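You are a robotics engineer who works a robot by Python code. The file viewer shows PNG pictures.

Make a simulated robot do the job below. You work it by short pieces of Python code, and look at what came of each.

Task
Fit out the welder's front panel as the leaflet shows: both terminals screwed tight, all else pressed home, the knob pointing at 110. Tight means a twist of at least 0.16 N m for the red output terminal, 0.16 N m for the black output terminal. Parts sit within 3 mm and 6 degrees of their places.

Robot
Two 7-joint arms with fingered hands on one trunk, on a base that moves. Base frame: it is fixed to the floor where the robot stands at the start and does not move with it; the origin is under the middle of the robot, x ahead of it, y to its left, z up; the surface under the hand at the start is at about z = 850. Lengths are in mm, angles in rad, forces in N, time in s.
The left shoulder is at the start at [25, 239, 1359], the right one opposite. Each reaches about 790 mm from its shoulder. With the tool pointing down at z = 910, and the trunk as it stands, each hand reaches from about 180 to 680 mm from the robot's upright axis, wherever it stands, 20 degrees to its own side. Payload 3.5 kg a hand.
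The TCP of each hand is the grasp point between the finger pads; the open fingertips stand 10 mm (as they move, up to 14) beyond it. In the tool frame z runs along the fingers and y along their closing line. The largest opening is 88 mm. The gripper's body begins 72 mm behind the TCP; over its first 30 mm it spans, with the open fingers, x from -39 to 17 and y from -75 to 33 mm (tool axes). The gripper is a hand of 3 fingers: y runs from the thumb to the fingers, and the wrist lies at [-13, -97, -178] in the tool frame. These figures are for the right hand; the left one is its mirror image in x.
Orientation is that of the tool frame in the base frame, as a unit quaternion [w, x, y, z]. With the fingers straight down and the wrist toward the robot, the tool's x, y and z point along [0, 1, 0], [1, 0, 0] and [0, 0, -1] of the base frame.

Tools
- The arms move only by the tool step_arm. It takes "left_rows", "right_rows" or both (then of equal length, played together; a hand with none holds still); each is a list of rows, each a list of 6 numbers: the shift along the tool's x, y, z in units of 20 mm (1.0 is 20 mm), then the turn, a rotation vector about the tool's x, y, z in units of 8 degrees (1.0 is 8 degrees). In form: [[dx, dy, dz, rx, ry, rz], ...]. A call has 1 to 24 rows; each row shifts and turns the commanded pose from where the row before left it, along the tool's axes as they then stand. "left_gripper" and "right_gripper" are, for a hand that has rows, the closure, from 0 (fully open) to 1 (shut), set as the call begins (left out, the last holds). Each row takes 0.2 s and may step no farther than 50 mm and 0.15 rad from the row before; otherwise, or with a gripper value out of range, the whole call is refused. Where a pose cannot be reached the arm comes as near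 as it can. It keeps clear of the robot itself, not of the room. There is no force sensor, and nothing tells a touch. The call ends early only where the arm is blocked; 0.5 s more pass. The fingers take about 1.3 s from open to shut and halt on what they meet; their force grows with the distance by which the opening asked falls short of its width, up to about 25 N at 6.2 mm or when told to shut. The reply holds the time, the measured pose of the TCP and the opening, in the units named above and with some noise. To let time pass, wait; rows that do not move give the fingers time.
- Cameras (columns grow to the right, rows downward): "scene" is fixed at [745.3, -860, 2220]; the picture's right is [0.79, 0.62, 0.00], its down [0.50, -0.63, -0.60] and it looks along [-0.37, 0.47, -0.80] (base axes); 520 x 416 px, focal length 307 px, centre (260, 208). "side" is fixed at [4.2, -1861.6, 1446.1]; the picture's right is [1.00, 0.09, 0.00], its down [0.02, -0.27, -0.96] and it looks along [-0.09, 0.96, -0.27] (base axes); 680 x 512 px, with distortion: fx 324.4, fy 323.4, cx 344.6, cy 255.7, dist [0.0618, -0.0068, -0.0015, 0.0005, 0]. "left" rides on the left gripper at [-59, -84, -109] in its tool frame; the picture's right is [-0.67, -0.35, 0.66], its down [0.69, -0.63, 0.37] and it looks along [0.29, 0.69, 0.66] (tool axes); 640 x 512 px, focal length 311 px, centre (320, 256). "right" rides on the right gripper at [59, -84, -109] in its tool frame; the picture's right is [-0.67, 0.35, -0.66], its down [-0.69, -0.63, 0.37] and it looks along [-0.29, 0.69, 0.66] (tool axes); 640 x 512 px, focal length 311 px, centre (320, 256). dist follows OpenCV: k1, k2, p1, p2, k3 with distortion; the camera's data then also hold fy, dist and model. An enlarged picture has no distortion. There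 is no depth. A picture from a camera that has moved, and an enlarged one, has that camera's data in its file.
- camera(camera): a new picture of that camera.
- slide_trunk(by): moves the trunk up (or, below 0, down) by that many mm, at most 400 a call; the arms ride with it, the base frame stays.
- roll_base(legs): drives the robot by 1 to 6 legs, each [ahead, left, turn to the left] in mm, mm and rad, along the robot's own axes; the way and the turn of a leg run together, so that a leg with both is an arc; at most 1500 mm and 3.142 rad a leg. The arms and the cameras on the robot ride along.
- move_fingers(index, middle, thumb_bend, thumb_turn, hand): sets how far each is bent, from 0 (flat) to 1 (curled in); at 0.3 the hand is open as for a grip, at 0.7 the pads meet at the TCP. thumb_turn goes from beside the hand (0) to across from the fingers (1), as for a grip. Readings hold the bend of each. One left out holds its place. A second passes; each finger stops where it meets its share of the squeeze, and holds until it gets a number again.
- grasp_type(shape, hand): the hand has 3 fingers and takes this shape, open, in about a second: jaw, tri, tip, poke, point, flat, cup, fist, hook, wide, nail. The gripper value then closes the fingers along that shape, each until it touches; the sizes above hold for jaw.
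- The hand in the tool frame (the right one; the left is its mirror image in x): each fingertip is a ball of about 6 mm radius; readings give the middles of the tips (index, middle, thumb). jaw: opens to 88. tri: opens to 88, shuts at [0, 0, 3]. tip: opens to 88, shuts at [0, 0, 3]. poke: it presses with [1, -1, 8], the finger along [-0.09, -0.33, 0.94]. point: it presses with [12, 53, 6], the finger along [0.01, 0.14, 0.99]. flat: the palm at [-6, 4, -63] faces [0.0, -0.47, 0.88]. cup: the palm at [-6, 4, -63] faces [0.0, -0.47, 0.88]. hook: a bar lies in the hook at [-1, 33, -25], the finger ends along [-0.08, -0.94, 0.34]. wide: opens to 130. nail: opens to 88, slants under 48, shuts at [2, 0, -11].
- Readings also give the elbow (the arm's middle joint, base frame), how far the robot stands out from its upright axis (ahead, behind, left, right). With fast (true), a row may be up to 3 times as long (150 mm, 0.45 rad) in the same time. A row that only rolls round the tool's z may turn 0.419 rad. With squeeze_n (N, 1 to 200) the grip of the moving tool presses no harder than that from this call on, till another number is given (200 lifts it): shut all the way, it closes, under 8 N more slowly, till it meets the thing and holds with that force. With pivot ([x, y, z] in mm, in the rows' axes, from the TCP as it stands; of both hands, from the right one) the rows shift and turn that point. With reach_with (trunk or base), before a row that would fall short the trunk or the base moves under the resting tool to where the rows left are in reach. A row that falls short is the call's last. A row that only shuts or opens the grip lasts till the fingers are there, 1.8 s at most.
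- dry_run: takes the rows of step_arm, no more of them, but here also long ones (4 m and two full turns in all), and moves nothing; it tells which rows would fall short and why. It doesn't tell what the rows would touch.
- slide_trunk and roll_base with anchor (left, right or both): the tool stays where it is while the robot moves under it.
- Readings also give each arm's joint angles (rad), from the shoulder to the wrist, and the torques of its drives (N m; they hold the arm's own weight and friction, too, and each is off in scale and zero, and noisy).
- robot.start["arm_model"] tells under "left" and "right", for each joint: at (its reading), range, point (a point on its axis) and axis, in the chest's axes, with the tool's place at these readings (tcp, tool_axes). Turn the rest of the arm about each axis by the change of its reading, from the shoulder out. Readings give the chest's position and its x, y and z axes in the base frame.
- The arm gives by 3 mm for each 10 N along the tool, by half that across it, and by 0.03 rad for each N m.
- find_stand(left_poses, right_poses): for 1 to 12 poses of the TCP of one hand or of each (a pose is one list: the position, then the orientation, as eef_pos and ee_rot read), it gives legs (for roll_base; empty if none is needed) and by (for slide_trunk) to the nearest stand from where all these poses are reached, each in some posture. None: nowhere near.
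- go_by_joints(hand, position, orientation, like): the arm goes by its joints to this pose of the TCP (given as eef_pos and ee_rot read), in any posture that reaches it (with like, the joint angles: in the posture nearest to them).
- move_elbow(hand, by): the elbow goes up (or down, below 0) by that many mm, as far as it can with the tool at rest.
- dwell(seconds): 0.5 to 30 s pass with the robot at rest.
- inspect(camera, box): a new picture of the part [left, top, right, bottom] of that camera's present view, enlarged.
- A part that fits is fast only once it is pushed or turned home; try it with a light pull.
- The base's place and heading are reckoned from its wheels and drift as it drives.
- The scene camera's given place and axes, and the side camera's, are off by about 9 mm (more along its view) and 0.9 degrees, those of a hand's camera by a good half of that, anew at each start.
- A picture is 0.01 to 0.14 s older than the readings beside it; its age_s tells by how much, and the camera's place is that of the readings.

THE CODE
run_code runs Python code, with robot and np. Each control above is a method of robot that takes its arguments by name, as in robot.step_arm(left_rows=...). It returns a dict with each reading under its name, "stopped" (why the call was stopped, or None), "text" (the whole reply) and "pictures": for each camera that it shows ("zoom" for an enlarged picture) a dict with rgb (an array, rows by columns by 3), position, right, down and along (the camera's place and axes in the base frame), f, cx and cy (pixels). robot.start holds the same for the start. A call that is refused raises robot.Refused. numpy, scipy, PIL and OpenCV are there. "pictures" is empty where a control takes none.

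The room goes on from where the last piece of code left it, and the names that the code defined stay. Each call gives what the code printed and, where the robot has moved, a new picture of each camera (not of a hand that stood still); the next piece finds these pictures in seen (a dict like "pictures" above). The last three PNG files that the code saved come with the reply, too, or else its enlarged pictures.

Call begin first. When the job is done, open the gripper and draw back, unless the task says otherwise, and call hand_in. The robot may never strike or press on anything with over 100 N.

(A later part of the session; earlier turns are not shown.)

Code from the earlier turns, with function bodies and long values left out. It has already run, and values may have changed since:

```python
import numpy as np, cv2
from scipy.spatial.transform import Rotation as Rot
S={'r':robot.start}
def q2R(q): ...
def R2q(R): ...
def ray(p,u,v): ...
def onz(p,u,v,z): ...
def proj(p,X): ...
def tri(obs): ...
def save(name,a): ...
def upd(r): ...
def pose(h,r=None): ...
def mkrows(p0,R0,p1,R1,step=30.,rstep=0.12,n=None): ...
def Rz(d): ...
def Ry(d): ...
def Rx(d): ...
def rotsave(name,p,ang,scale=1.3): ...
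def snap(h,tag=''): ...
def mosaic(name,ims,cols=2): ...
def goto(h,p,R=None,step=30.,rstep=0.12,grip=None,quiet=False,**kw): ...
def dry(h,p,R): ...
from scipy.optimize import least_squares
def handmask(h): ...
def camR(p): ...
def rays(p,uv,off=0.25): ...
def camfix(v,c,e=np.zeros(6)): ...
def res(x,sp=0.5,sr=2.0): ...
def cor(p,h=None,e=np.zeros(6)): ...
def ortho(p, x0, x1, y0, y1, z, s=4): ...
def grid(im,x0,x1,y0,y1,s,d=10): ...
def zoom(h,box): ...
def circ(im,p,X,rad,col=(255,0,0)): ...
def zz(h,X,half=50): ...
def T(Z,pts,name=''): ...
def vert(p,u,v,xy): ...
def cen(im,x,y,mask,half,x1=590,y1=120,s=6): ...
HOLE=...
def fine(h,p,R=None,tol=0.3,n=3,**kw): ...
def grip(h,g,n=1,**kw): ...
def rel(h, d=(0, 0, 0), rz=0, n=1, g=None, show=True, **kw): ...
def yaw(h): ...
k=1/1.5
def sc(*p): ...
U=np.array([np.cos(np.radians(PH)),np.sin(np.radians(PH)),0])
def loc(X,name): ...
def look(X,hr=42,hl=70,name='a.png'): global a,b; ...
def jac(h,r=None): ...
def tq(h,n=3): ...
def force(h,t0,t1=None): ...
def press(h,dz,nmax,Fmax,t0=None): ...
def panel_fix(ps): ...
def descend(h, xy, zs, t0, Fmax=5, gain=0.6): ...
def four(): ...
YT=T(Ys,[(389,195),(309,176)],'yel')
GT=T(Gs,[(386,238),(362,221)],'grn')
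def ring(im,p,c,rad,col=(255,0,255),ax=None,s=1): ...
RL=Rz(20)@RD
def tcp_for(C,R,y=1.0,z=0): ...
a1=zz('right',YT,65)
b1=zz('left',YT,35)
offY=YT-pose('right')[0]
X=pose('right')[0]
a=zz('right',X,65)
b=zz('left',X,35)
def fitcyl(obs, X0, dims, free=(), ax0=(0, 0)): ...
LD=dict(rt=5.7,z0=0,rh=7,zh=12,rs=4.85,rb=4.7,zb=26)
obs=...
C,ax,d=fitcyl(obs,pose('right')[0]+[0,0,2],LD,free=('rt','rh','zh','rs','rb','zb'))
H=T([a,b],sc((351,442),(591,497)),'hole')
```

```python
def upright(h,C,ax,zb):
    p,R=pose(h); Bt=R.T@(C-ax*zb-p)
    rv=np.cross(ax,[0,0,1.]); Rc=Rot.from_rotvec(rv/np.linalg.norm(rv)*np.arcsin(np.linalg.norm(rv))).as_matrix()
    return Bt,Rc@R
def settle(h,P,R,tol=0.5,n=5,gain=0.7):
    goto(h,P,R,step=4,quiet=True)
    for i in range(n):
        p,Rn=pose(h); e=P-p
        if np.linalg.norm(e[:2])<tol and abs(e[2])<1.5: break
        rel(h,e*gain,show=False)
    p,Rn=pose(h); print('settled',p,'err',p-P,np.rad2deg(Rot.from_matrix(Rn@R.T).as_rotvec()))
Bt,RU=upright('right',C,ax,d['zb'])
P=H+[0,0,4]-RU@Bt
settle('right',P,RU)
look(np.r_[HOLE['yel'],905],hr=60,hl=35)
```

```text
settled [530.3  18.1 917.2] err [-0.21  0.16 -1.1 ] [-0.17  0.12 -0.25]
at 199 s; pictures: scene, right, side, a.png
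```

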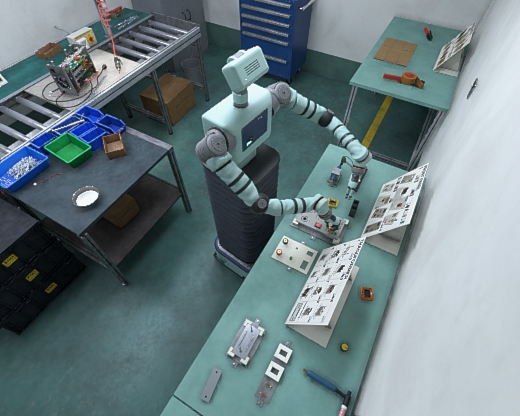

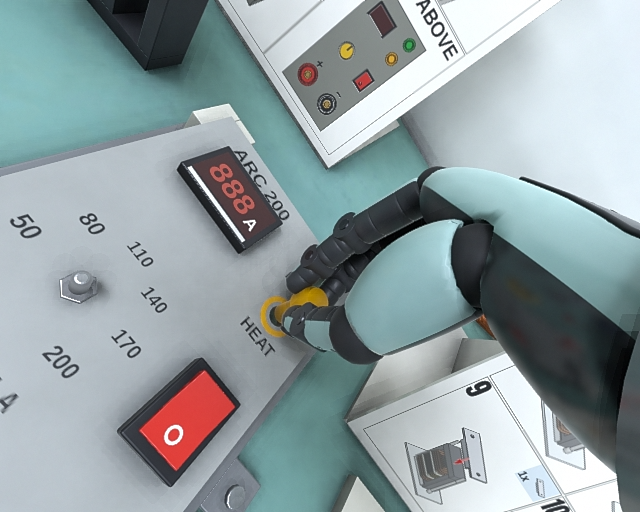

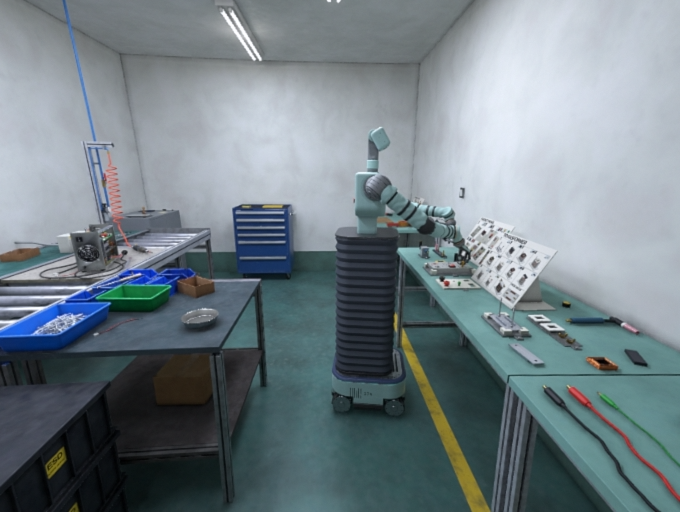

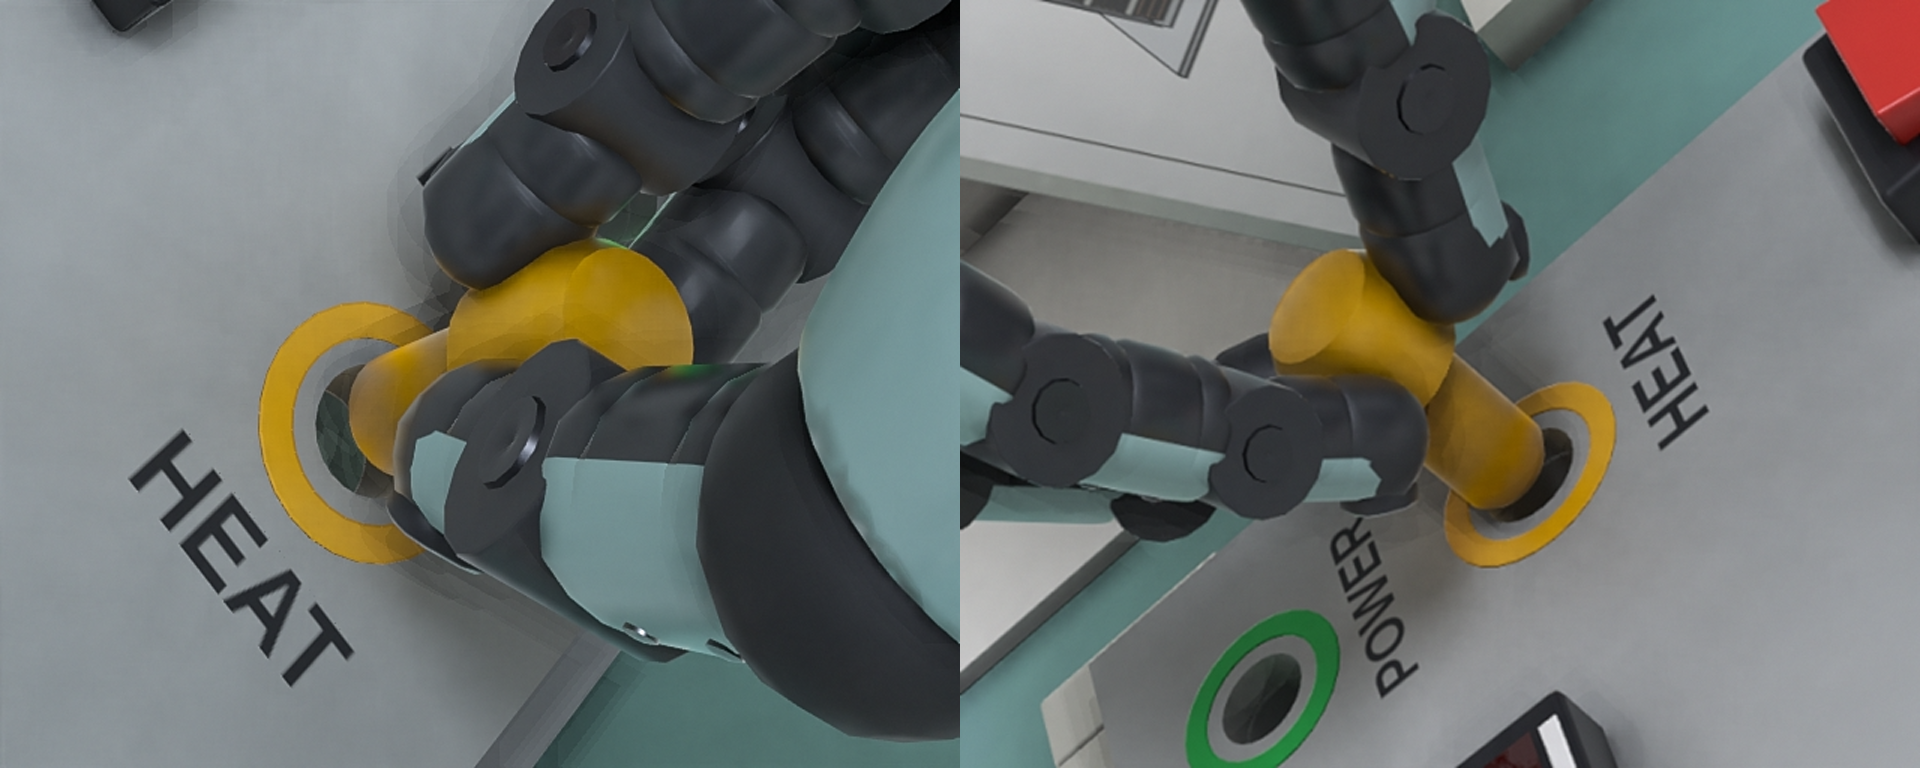

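```python
aim=pose('right')[0]-0.7*U
t0=tq('right',3)
descend('right',aim,[-1.5,-1.5,-1.5,-1.5,-2],t0,Fmax=4)
look(np.r_[HOLE['yel'],902],hr=60,hl=35)
```

```text
pos [530.7  19.4 916.7] F [ 0.03  0.1  -0.  ] w 7.5
pos [530.6  18.5 914.4] F [-0.02 -0.11  0.28] w 7.5
pos [529.1  17.7 914.5] F [0.19 0.5  0.73] w 7.5
pos [529.2  18.7 912.4] F [-0.02  0.01  0.09] w 7.5
pos [528.6  19.3 910.4] F [ 1.48  1.06 -0.89] w 7.5
at 202 s; pictures: scene, right, side, a.png
```

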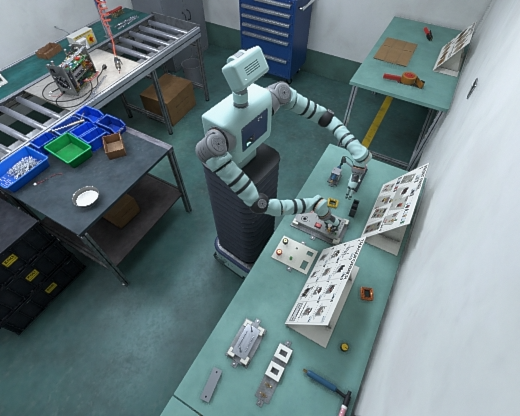

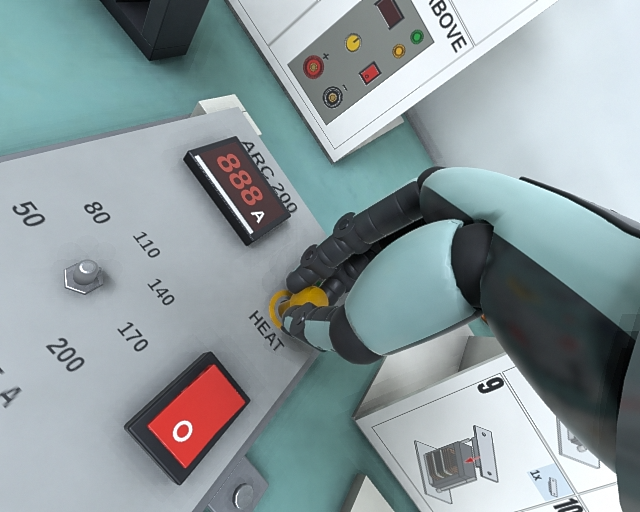

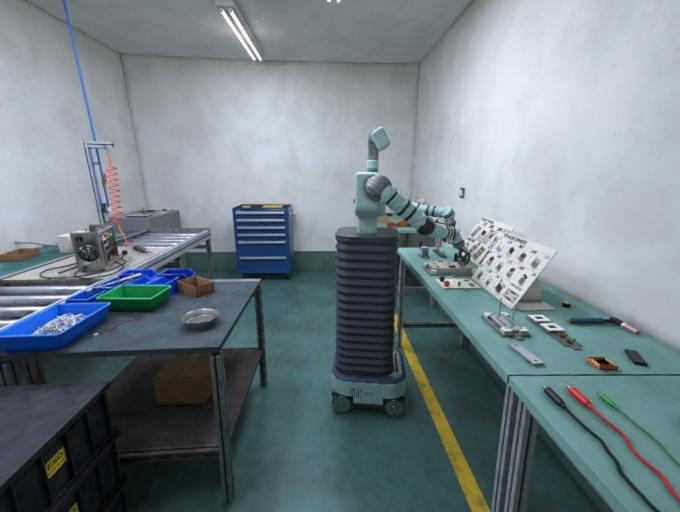

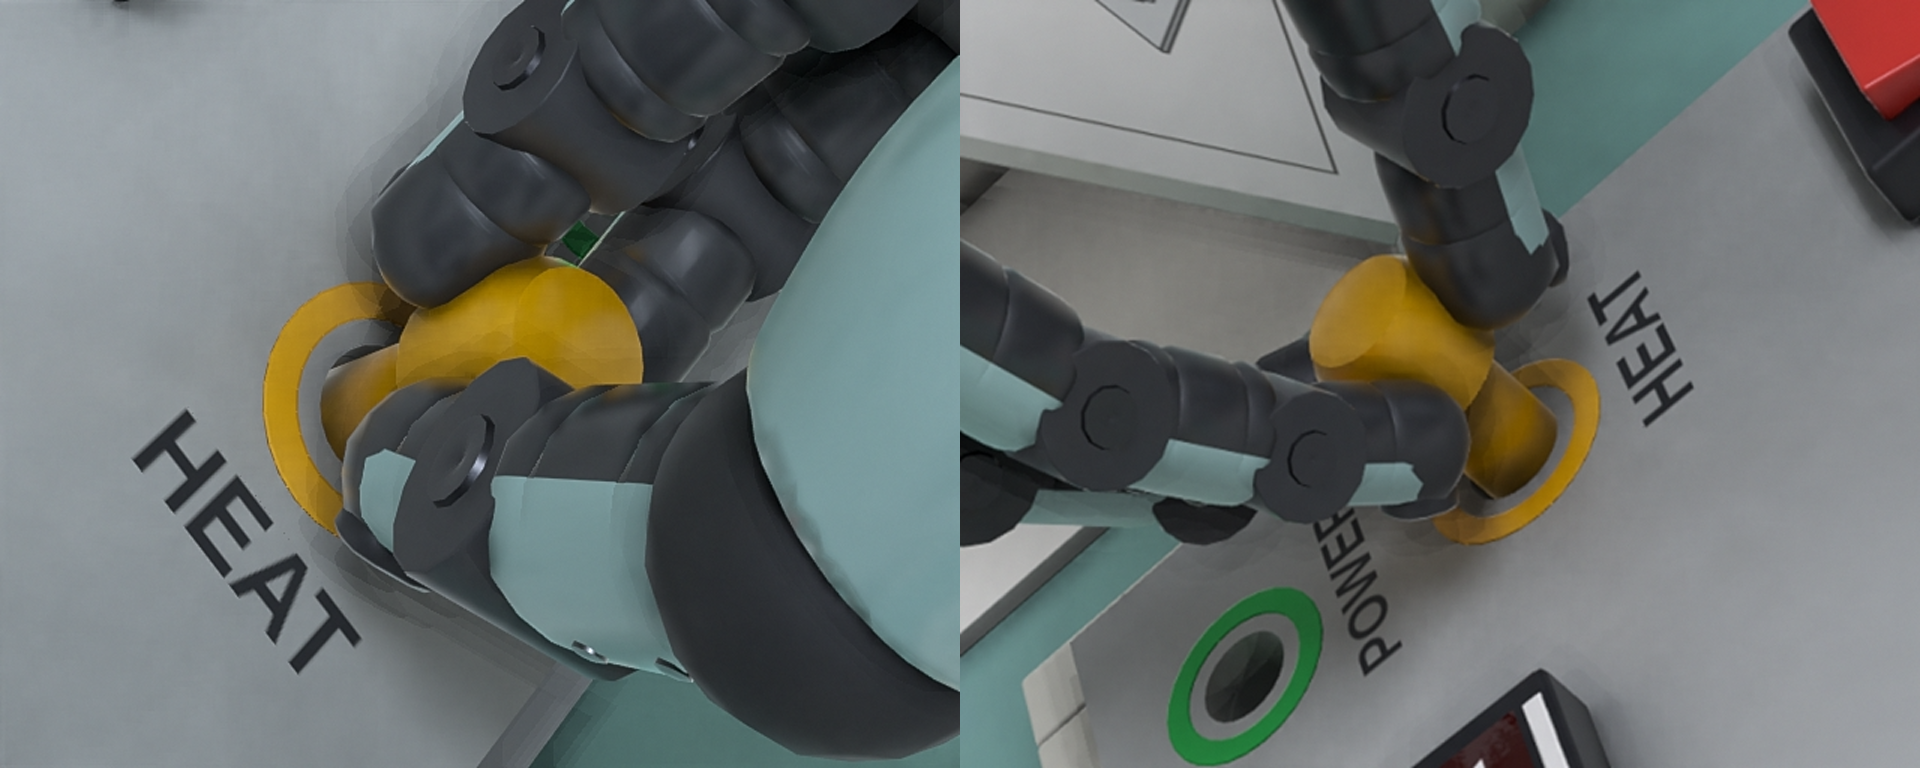

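```python
aim=aim+0.4*U
descend('right',aim,[-2.5,-2.5,-1.5],t0,Fmax=4)
grip('right',0.7,squeeze_n=200)
rel('right',[0,0,40],n=3)
upd(robot.grasp_type(shape='poke',hand='right')); r=upd(robot.dwell(seconds=1.0)); tip=np.array(r['right_fingertips'][0]); print(tip)
look(np.r_[HOLE['yel'],902],hr=50,hl=35)
```

```text
pos [529.4  16.3 907.6] F [ 0.65  1.76 -0.23] w 7.5
pos [530.3  17.9 905. ] F [-0.27  0.26  0.12] w 7.5
pos [530.5  18.4 901.8] F [ 0.02 -0.21 -0.09] w 7.5
grip 0.7 w 26.9 [[7.8, 18.9, 3.0], [-6.6, 18.7, 2.9], [0.5, -19.5, 1.8]] [0.58, 0.58, 0.57, 1.0] [530.9, 18.8, 902.1]
right [528.7  19.2 943.7] yaw 20.03 tilt [-3.38 -1.83] w 27.0 tq [9.33, 0.77, 3.27, 2.09, -0.07, 0.2, -0.1]
[2.2 0.4 2.8]
at 209 s; pictures: scene, right, side, a.png
```

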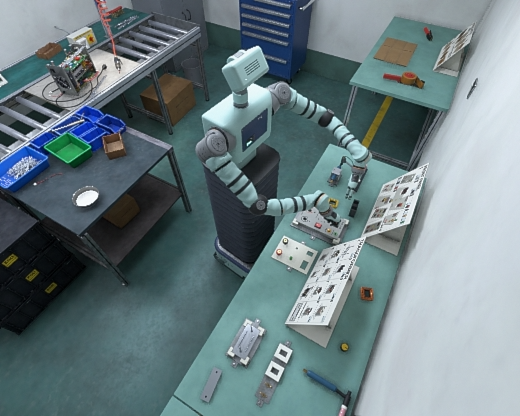

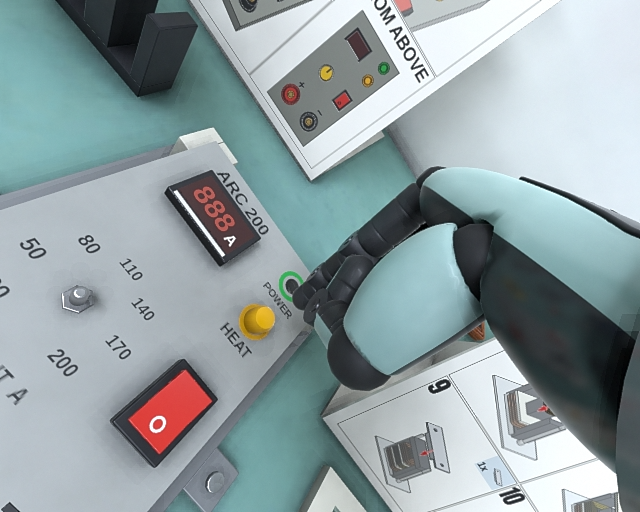

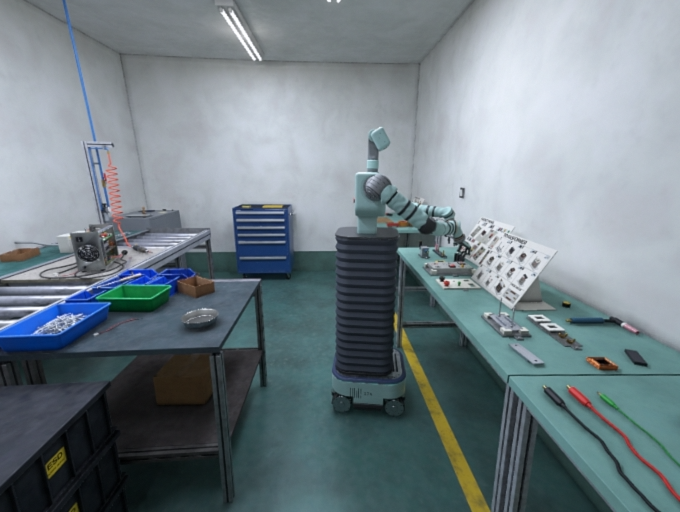

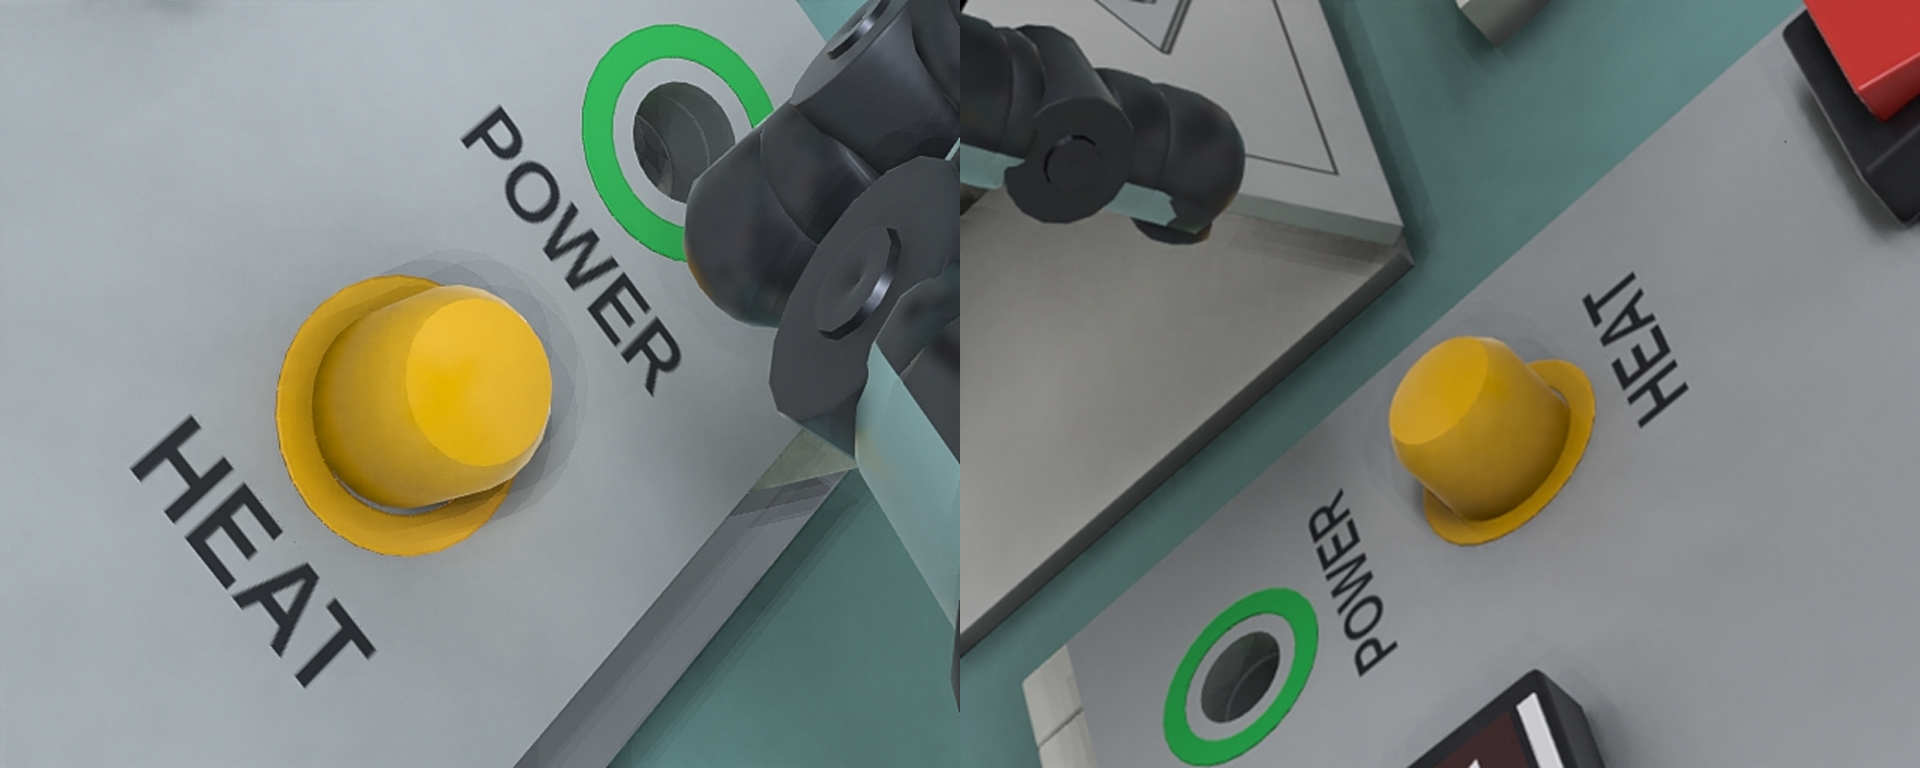

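```python
LT=T([a,b],sc((479,381),(480,390)),'lamp top')
def poke(h,top,R,Fmax=22):
    tip=np.array(S['r'][h+'_fingertips'][0])
    P=np.array(top)+[0,0,6+6]-R@tip-0.5*R[:,1]
    goto(h,P+[0,0,6],R,step=10,quiet=True); settle(h,P,R,tol=0.7,n=3)
    t0=tq(h,3)
    for i in range(16):
        p=pose(h)[0]; 
        r=rel(h,[0,0,-2],show=False); F=force(h,t0)
        print('pos',pose(h)[0],'F',F,'tip',r[h+'_fingertips'][0])
        if r.get('stopped') or F[2]>Fmax: break
poke('right',LT,RL)
look(np.r_[HOLE['yel'],902],hr=50,hl=35)
rel('right',[0,0,60],n=4)
```

```text
lamp top [528.89  17.59 902.19] [0.39 0.39]
settled [529.5  15.3 917.2] err [0.7  0.09 0.21] [-0.01 -0.41 -0.05]
pos [529.2  14.9 913.6] F [-0.19 -0.35  0.36] tip [2.2, 0.4, 2.8]
pos [529.4  16.5 912.8] F [0.13 0.11 0.04] tip [2.2, 0.4, 2.8]
pos [528.4  16.7 911.7] F [0.89 0.37 0.63] tip [2.2, 0.4, 2.8]
pos [528.5  16.4 911.7] F [2.12 0.   4.6 ] tip [2.2, 0.4, 2.8]
pos [530.7  15.2 910.8] F [4.07 1.04 7.12] tip [1.7, 0.5, 2.5]
pos [530.6  15.2 910.8] F [5.38 1.96 7.55] tip [1.7, 0.5, 2.5]
pos [530.8  15.2 910.7] F [7.18 2.56 9.63] tip [2.3, -0.8, 1.5]
pos [532.9  16.1 911.4] F [ 8.46  2.72 12.68] tip [2.3, -0.8, 1.5]
pos [532.2  16.5 910.6] F [ 6.9   0.08 16.26] tip [1.4, -1.9, 1.8]
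pos [532.3  16.6 910.4] F [10.91  1.57 17.22] tip [1.4, -1.9, 1.8]
pos [532.2  16.6 910.8] F [ 9.3   1.86 19.64] tip [1.4, -1.9, 1.8]
pos [532.1  16.7 911. ] F [12.58  2.33 23.33] tip [2.5, -1.2, 2.3]
right [530.7  17.  951.8] yaw 20.05 tilt [ 0.51 -0.08] w 0.1 tq [9.39, 0.56, 3.47, 2.09, -0.11, 0.17, -0.06]
at 221 s; pictures: scene, right, side, a.png
```

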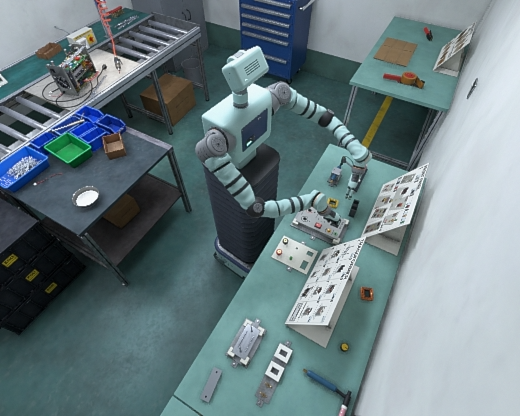

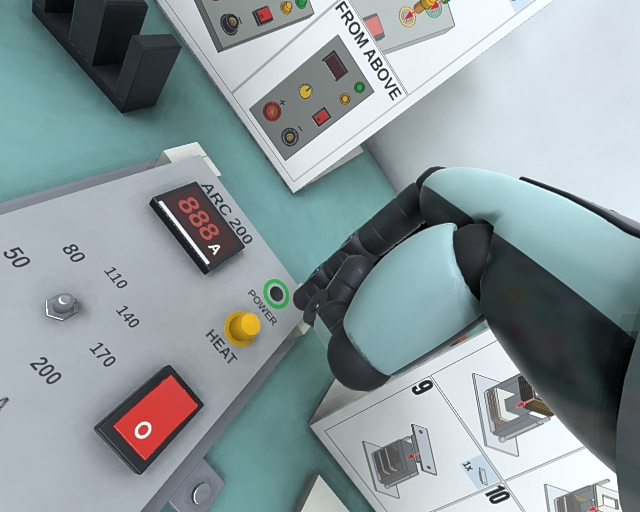

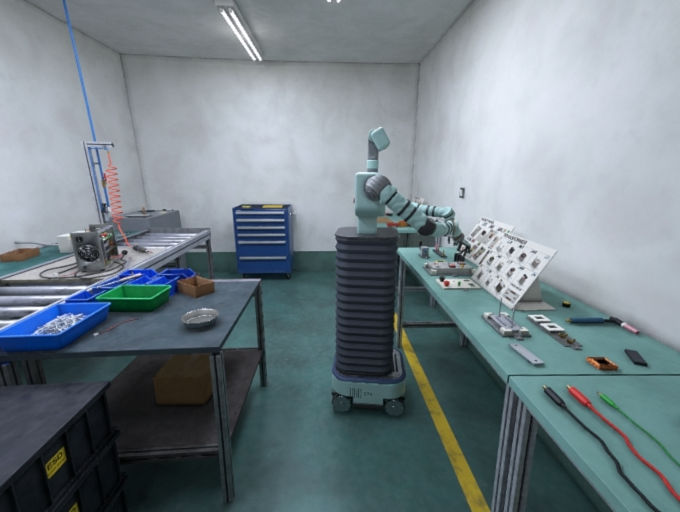

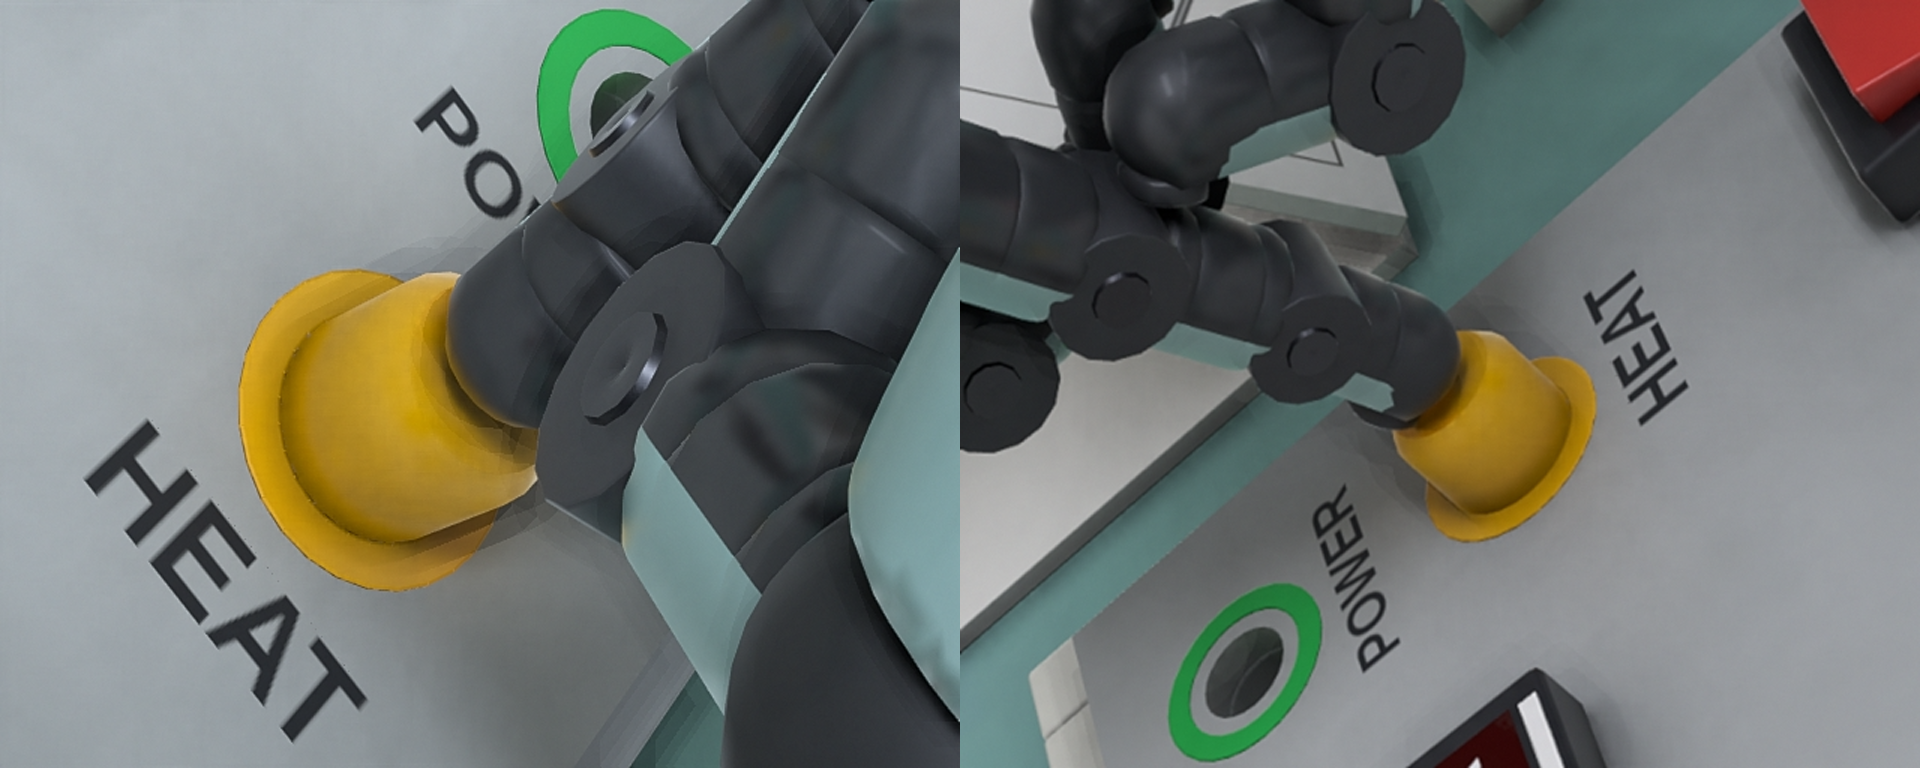

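```python
def pulltest(h,top,R,obs,g0=0.66,dz=-2.5,sq=1.5,hl=35):
    upd(robot.grasp_type(shape='tri',hand=h)); grip(h,g0,squeeze_n=200)
    goto(h,tcp_for(top,R,z=18),R,step=12,quiet=True)
    goto(h,tcp_for(top,R,z=dz+4),R,step=5,quiet=True); settle(h,tcp_for(top,R,z=dz),R,tol=0.8,n=2)
    grip(h,1.0,squeeze_n=sq); r=upd(robot.dwell(seconds=1.5)); print(r[h+'_width'],r[h+'_fingertips'])
    a1=zz(obs,top,hl)
    rel(h,[0,0,2]);rel(h,[0,0,2])
    a2=zz(obs,top,hl)
    mosaic('b.png',[cv2.resize(x['rgb'],None,fx=1.5,fy=1.5,interpolation=cv2.INTER_CUBIC) for x in (a1,a2)])
    grip(h,g0,squeeze_n=200); rel(h,[0,0,50],n=3)
pulltest('right',LT,RL,'left',dz=-1.5)
```

```text
grip 0.66 w 27.2 [[6.8, 17.5, 3.2], [-6.3, 17.6, 3.0], [0.8, -15.9, 1.4]] [0.6, 0.59, 0.58, 1.0] [530.4, 17.2, 953.3]
settled [527.7  17.2 900.3] err [-0.25 -0.05 -0.39] [ 0.23  0.12 -0.05]
grip 1.0 w 7.3 [[8.3, 9.6, 4.2], [-8.0, 11.4, 4.0], [0.1, -11.8, 2.7]] [0.66, 0.65, 0.65, 1.0] [528.1, 17.0, 900.3]
8.6 [[7.9, 7.5, 4.2], [-7.1, 10.7, 1.8], [-0.4, -13.2, 2.9]]
right [528.8  18.7 902.4] yaw 19.95 tilt [-0.22  0.29] w 8.5 tq [8.66, 0.79, 3.04, 2.62, -0.07, 0.05, -0.04]
right [529.2  18.2 903.6] yaw 19.95 tilt [-0.19  0.13] w 10.5 tq [9.11, 0.85, 3.13, 2.41, -0.09, 0.08, -0.1]
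grip 0.66 w 32.2 [[8.2, 20.4, 3.2], [-6.8, 20.8, 2.9], [-0.3, -21.9, 1.3]] [0.56, 0.56, 0.55, 1.0] [527.2, 17.2, 905.3]
right [528.6  17.4 956.5] yaw 19.95 tilt [-0.12  0.23] w 31.5 tq [8.79, 1.17, 3.7, 2.44, -0.08, 0.17, -0.08]
at 233 s; pictures: scene, right, side, b.png
```

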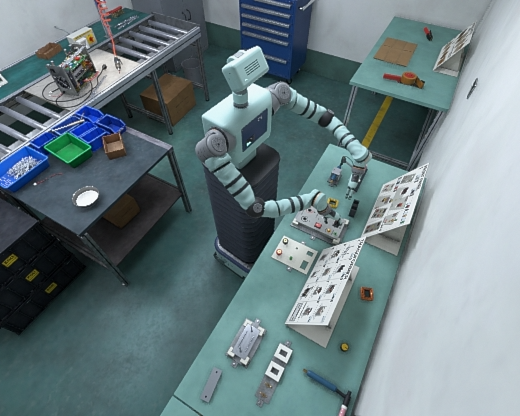

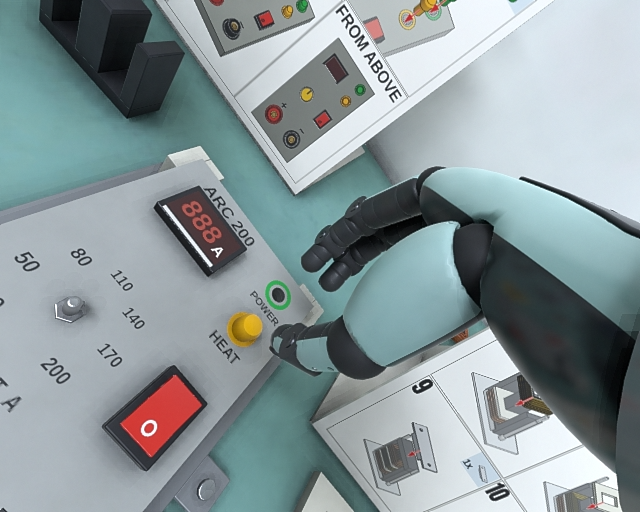

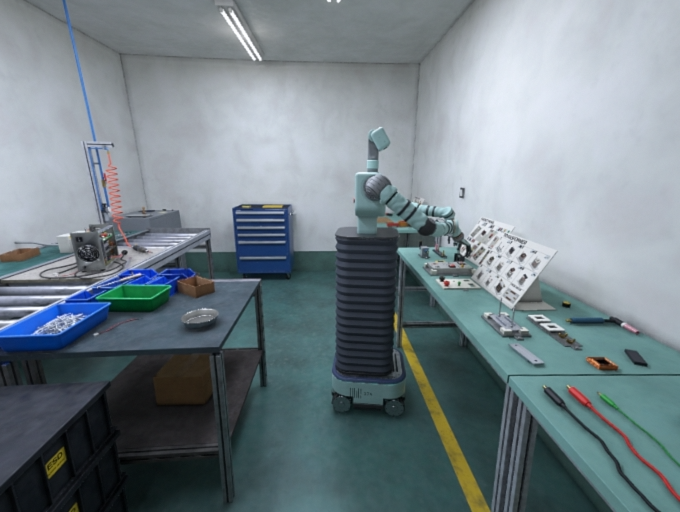

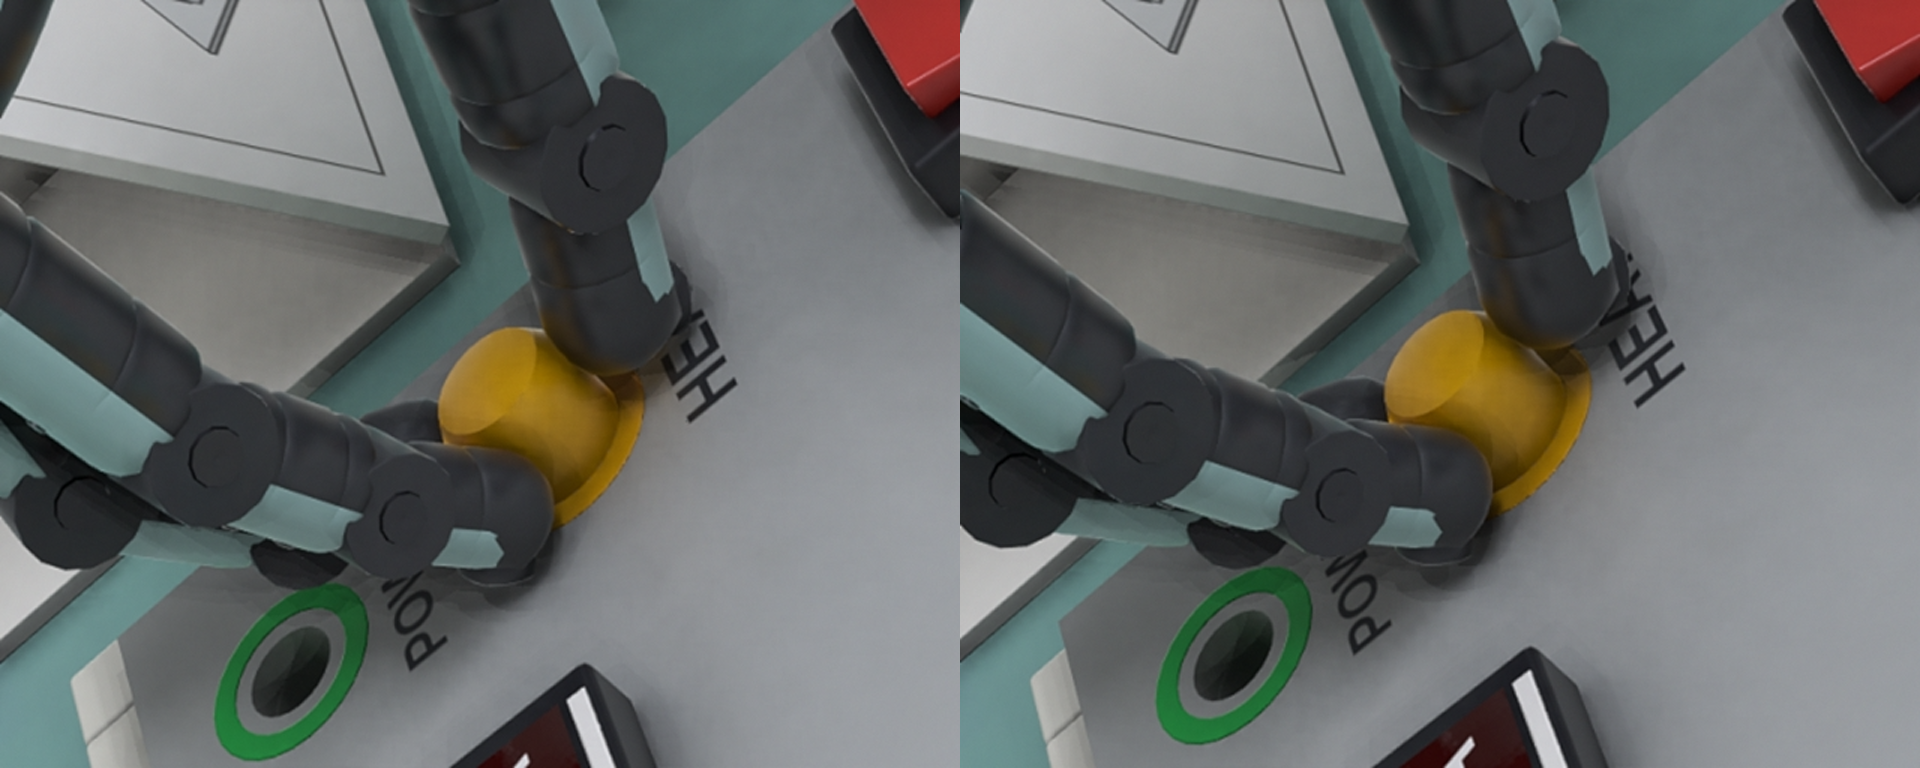

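```python
grip('right',0.64)
goto('right',[470,-120,965],RL)
goto('right',tcp_for(GT,RL,y=-0.5,z=50),RL)
goto('right',tcp_for(GT,RL,y=-0.5,z=12),RL,step=12)
settle('right',tcp_for(GT,RL,y=-0.5,z=-3),RL,tol=0.6)
grip('right',1.0,squeeze_n=4); grip('right',1.0,n=3,squeeze_n=8)
a1=zz('right',GT,65); b1=zz('left',GT,35); mosaic('b.png',[a1,b1])
rel('right',[0,0,16],n=4); rel('right',[0,0,30],n=3)
goto('right',[470,-110,965],RL)
goto('right',np.r_[HOLE['grn'],955],RL)
goto('right',np.r_[HOLE['grn'],925],RL,step=10)
look(np.r_[HOLE['grn'],908],hr=60,hl=35)
```

```text
grip 0.64 w 31.5 [[8.2, 20.4, 3.2], [-7.0, 21.0, 4.1], [-0.3, -21.9, 1.3]] [0.56, 0.56, 0.55, 1.0] [528.5, 17.3, 956.3]
right at [ 469.1 -119.   963.5] err [-0.9  1.  -1.5] roterr [-0.13 -0.19  0.04] w 32.0
right at [ 455.2 -221.5  929.7] err [-0.33 -1.52 -0.06] roterr [ 0.41 -0.01 -0.05] w 32.0
right at [ 454.8 -219.1  892.5] err [-0.73  0.88  0.74] roterr [-0.25  0.04 -0.05] w 32.0
settled [ 455.7 -220.5  875.4] err [ 0.17 -0.52 -1.36] [-0.19  0.13 -0.05]
grip 1.0 w 6.7 [[7.4, 6.7, 4.0], [-8.3, 9.4, 2.9], [-0.1, -15.2, 2.9]] [0.68, 0.67, 0.66, 1.0] [455.9, -220.4, 875.8]
grip 1.0 w 5.6 [[6.8, 8.1, 3.7], [-7.0, 8.7, 4.5], [0.1, -11.9, 2.7]] [0.68, 0.68, 0.66, 1.0] [455.7, -220.7, 875.6]
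right [ 456.2 -219.4  892.4] yaw 19.95 tilt [-0.13 -0.19] w 6.1 tq [6.83, 5.73, 3.97, 2.17, -0.08, 0.16, -0.03]
right [ 456.3 -220.   921. ] yaw 19.95 tilt [-0.04 -0.25] w 6.1 tq [6.51, 5.57, 4.13, 2.01, -0.09, 0.2, -0.04]
right at [ 470.8 -109.7  967.2] err [0.8 0.3 2.2] roterr [-0.13 -0.19 -0.05] w 5.7
right at [563.8  23.4 955.4] err [-0.54  1.48  0.4 ] roterr [ 0.36  0.31 -0.05] w 5.6
right at [563.9  19.9 924.1] err [-0.44 -2.02 -0.9 ] roterr [-0.09  0.07 -0.05] w 5.6
at 249 s; pictures: scene, right, side, b.png, a.png
```

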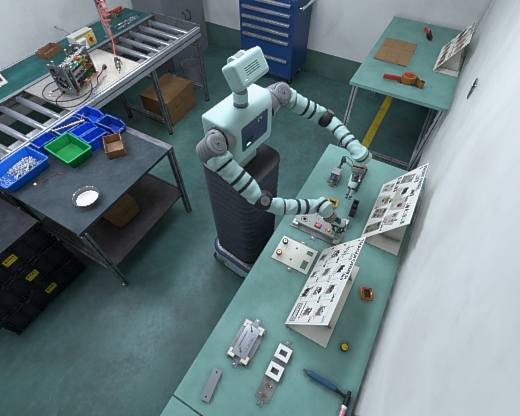

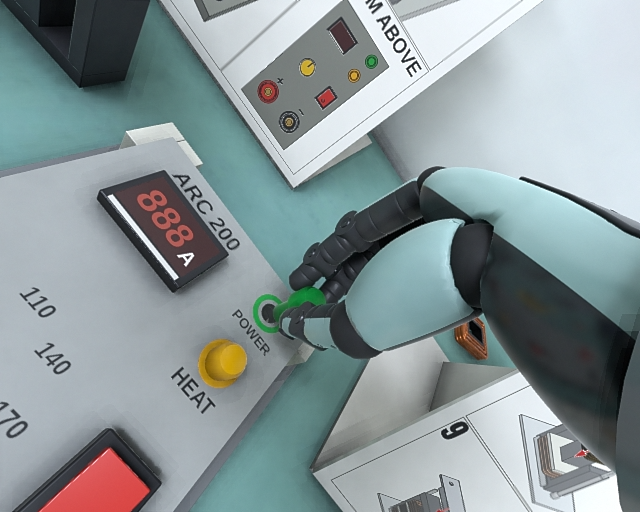

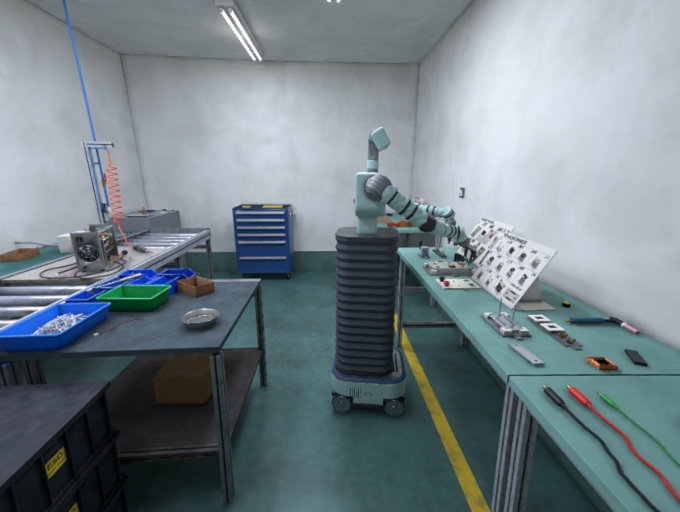

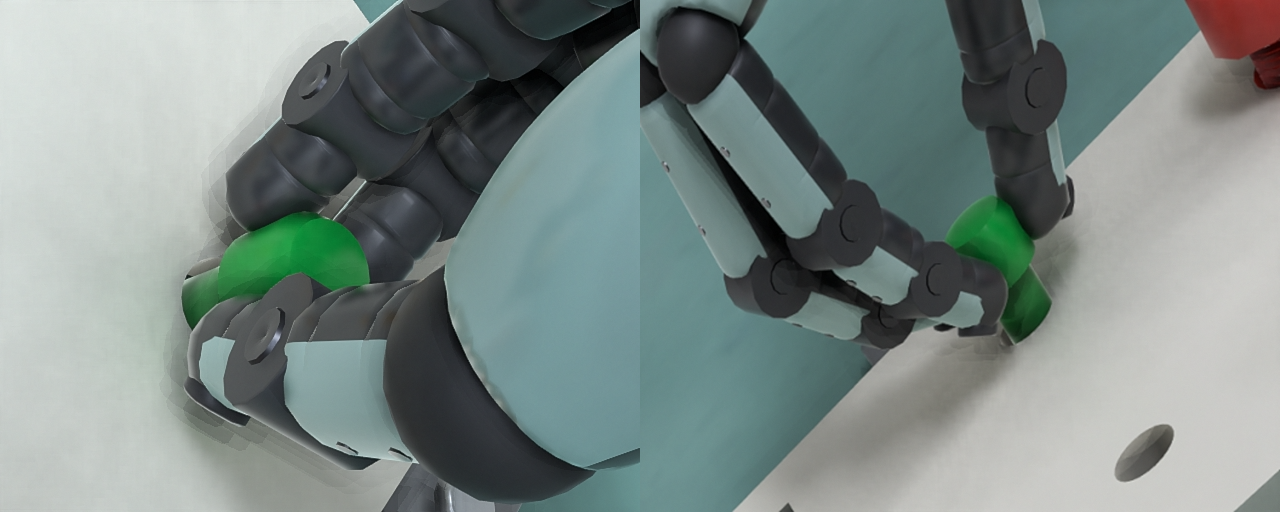

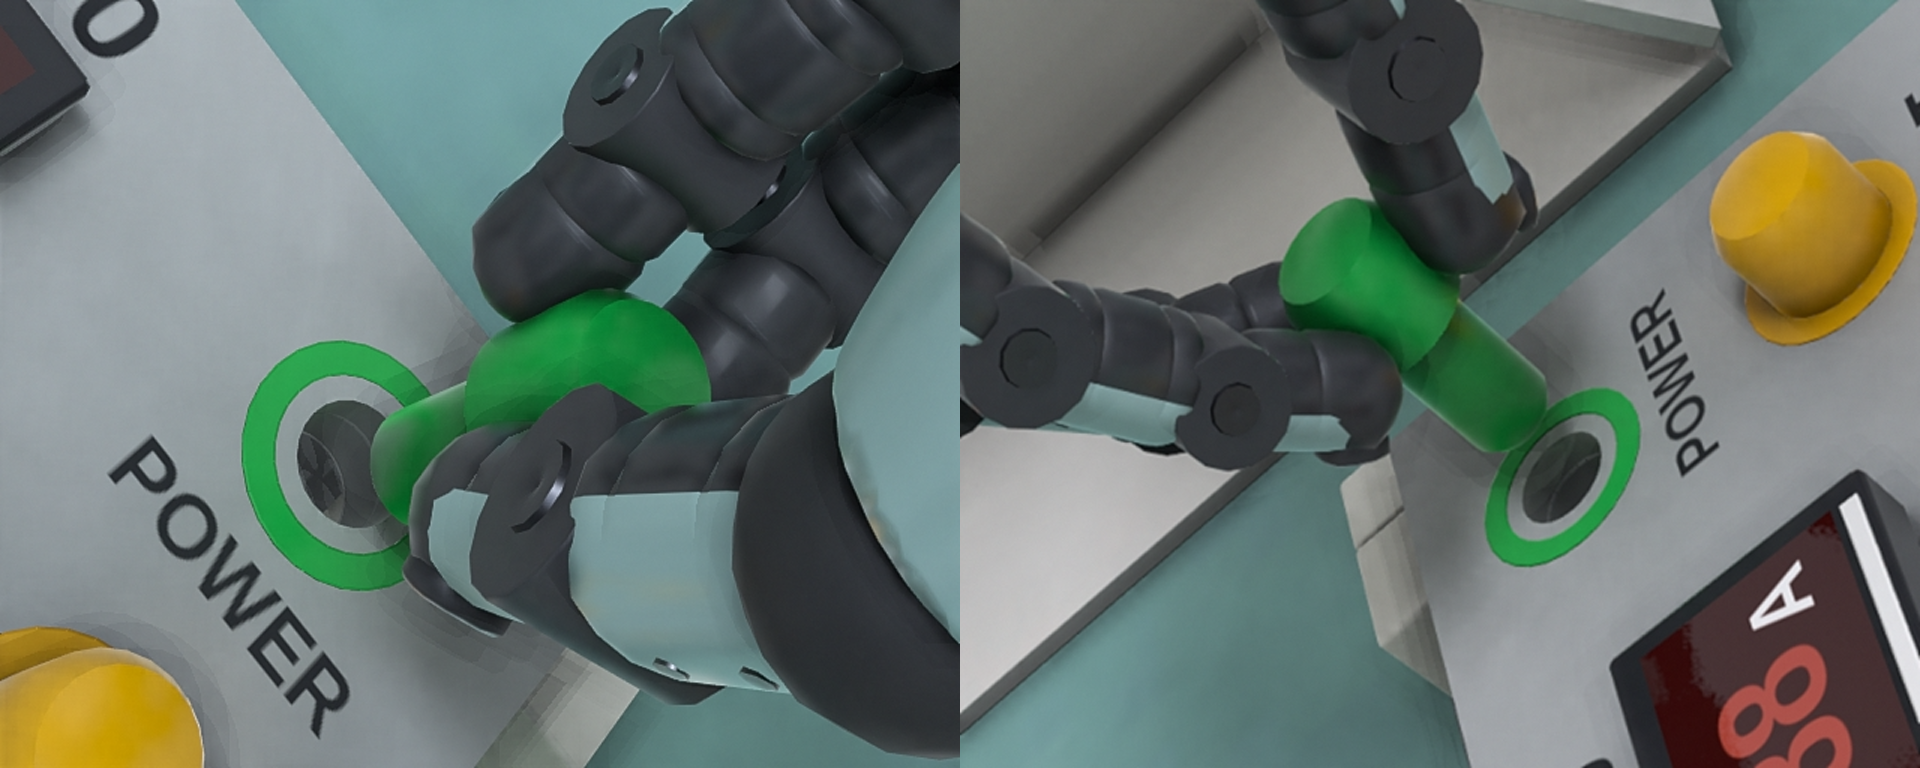

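```python
obs=[(a,('c','rt','z0'),[(590,330),(630,299),(685,330),(710,390)]),(a,('c','rh','zh'),[(465,405),(478,358)]),(a,('c','rb','zb'),[(371,462),(382,424),(392,512)]),(a,('s','rs'),[(420,401),(460,385)]),
(b,('c','rt','z0'),[(398,199),(414,228),(380,283),(338,305),(321,272),(355,218)]),(b,('c','rh','zh'),[(499,290),(489,325),(455,363)]),(b,('c','rb','zb'),[(587,393),(581,422),(555,448),(530,451)]),(b,('s','rs'),[(530,328),(570,368),(470,410),(505,439)])]
LD.update(rt=5.8,rh=7.3,zh=11.5,rs=4.7,rb=4.8,zb=28)
C,ax,d=fitcyl(obs,pose('right')[0]+[0,0,2],LD,free=('rt','rh','zh','rs','rb','zb'))
H=T([a,b],sc((349,464),(601,477)),'hole')
print('bottom',C-ax*d['zb'],'tcp',pose('right')[0])
Bt,RU=upright('right',C,ax,d['zb'])
P=H+[0,0,4]-RU@Bt
settle('right',P,RU)
look(np.r_[HOLE['grn'],905],hr=60,hl=35)
```

```text
top [562.26  18.35 926.96] tilt deg [-2.59 -0.1 ] {'rt': np.float64(5.82), 'rh': np.float64(7.79), 'zh': np.float64(11.0), 'rs': np.float64(4.88), 'rb': np.float64(5.01), 'zb': np.float64(28.53)} rms 0.19
hole [563.85  20.89 889.71] [0.63 0.63]
bottom [563.55  18.39 898.46] tcp [563.9  19.9 924.1]
settled [565.8  22.4 919.4] err [ 0.44 -0.04  0.1 ] [ 0.12 -0.37  0.16]
at 250 s; pictures: scene, right, side, a.png
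```

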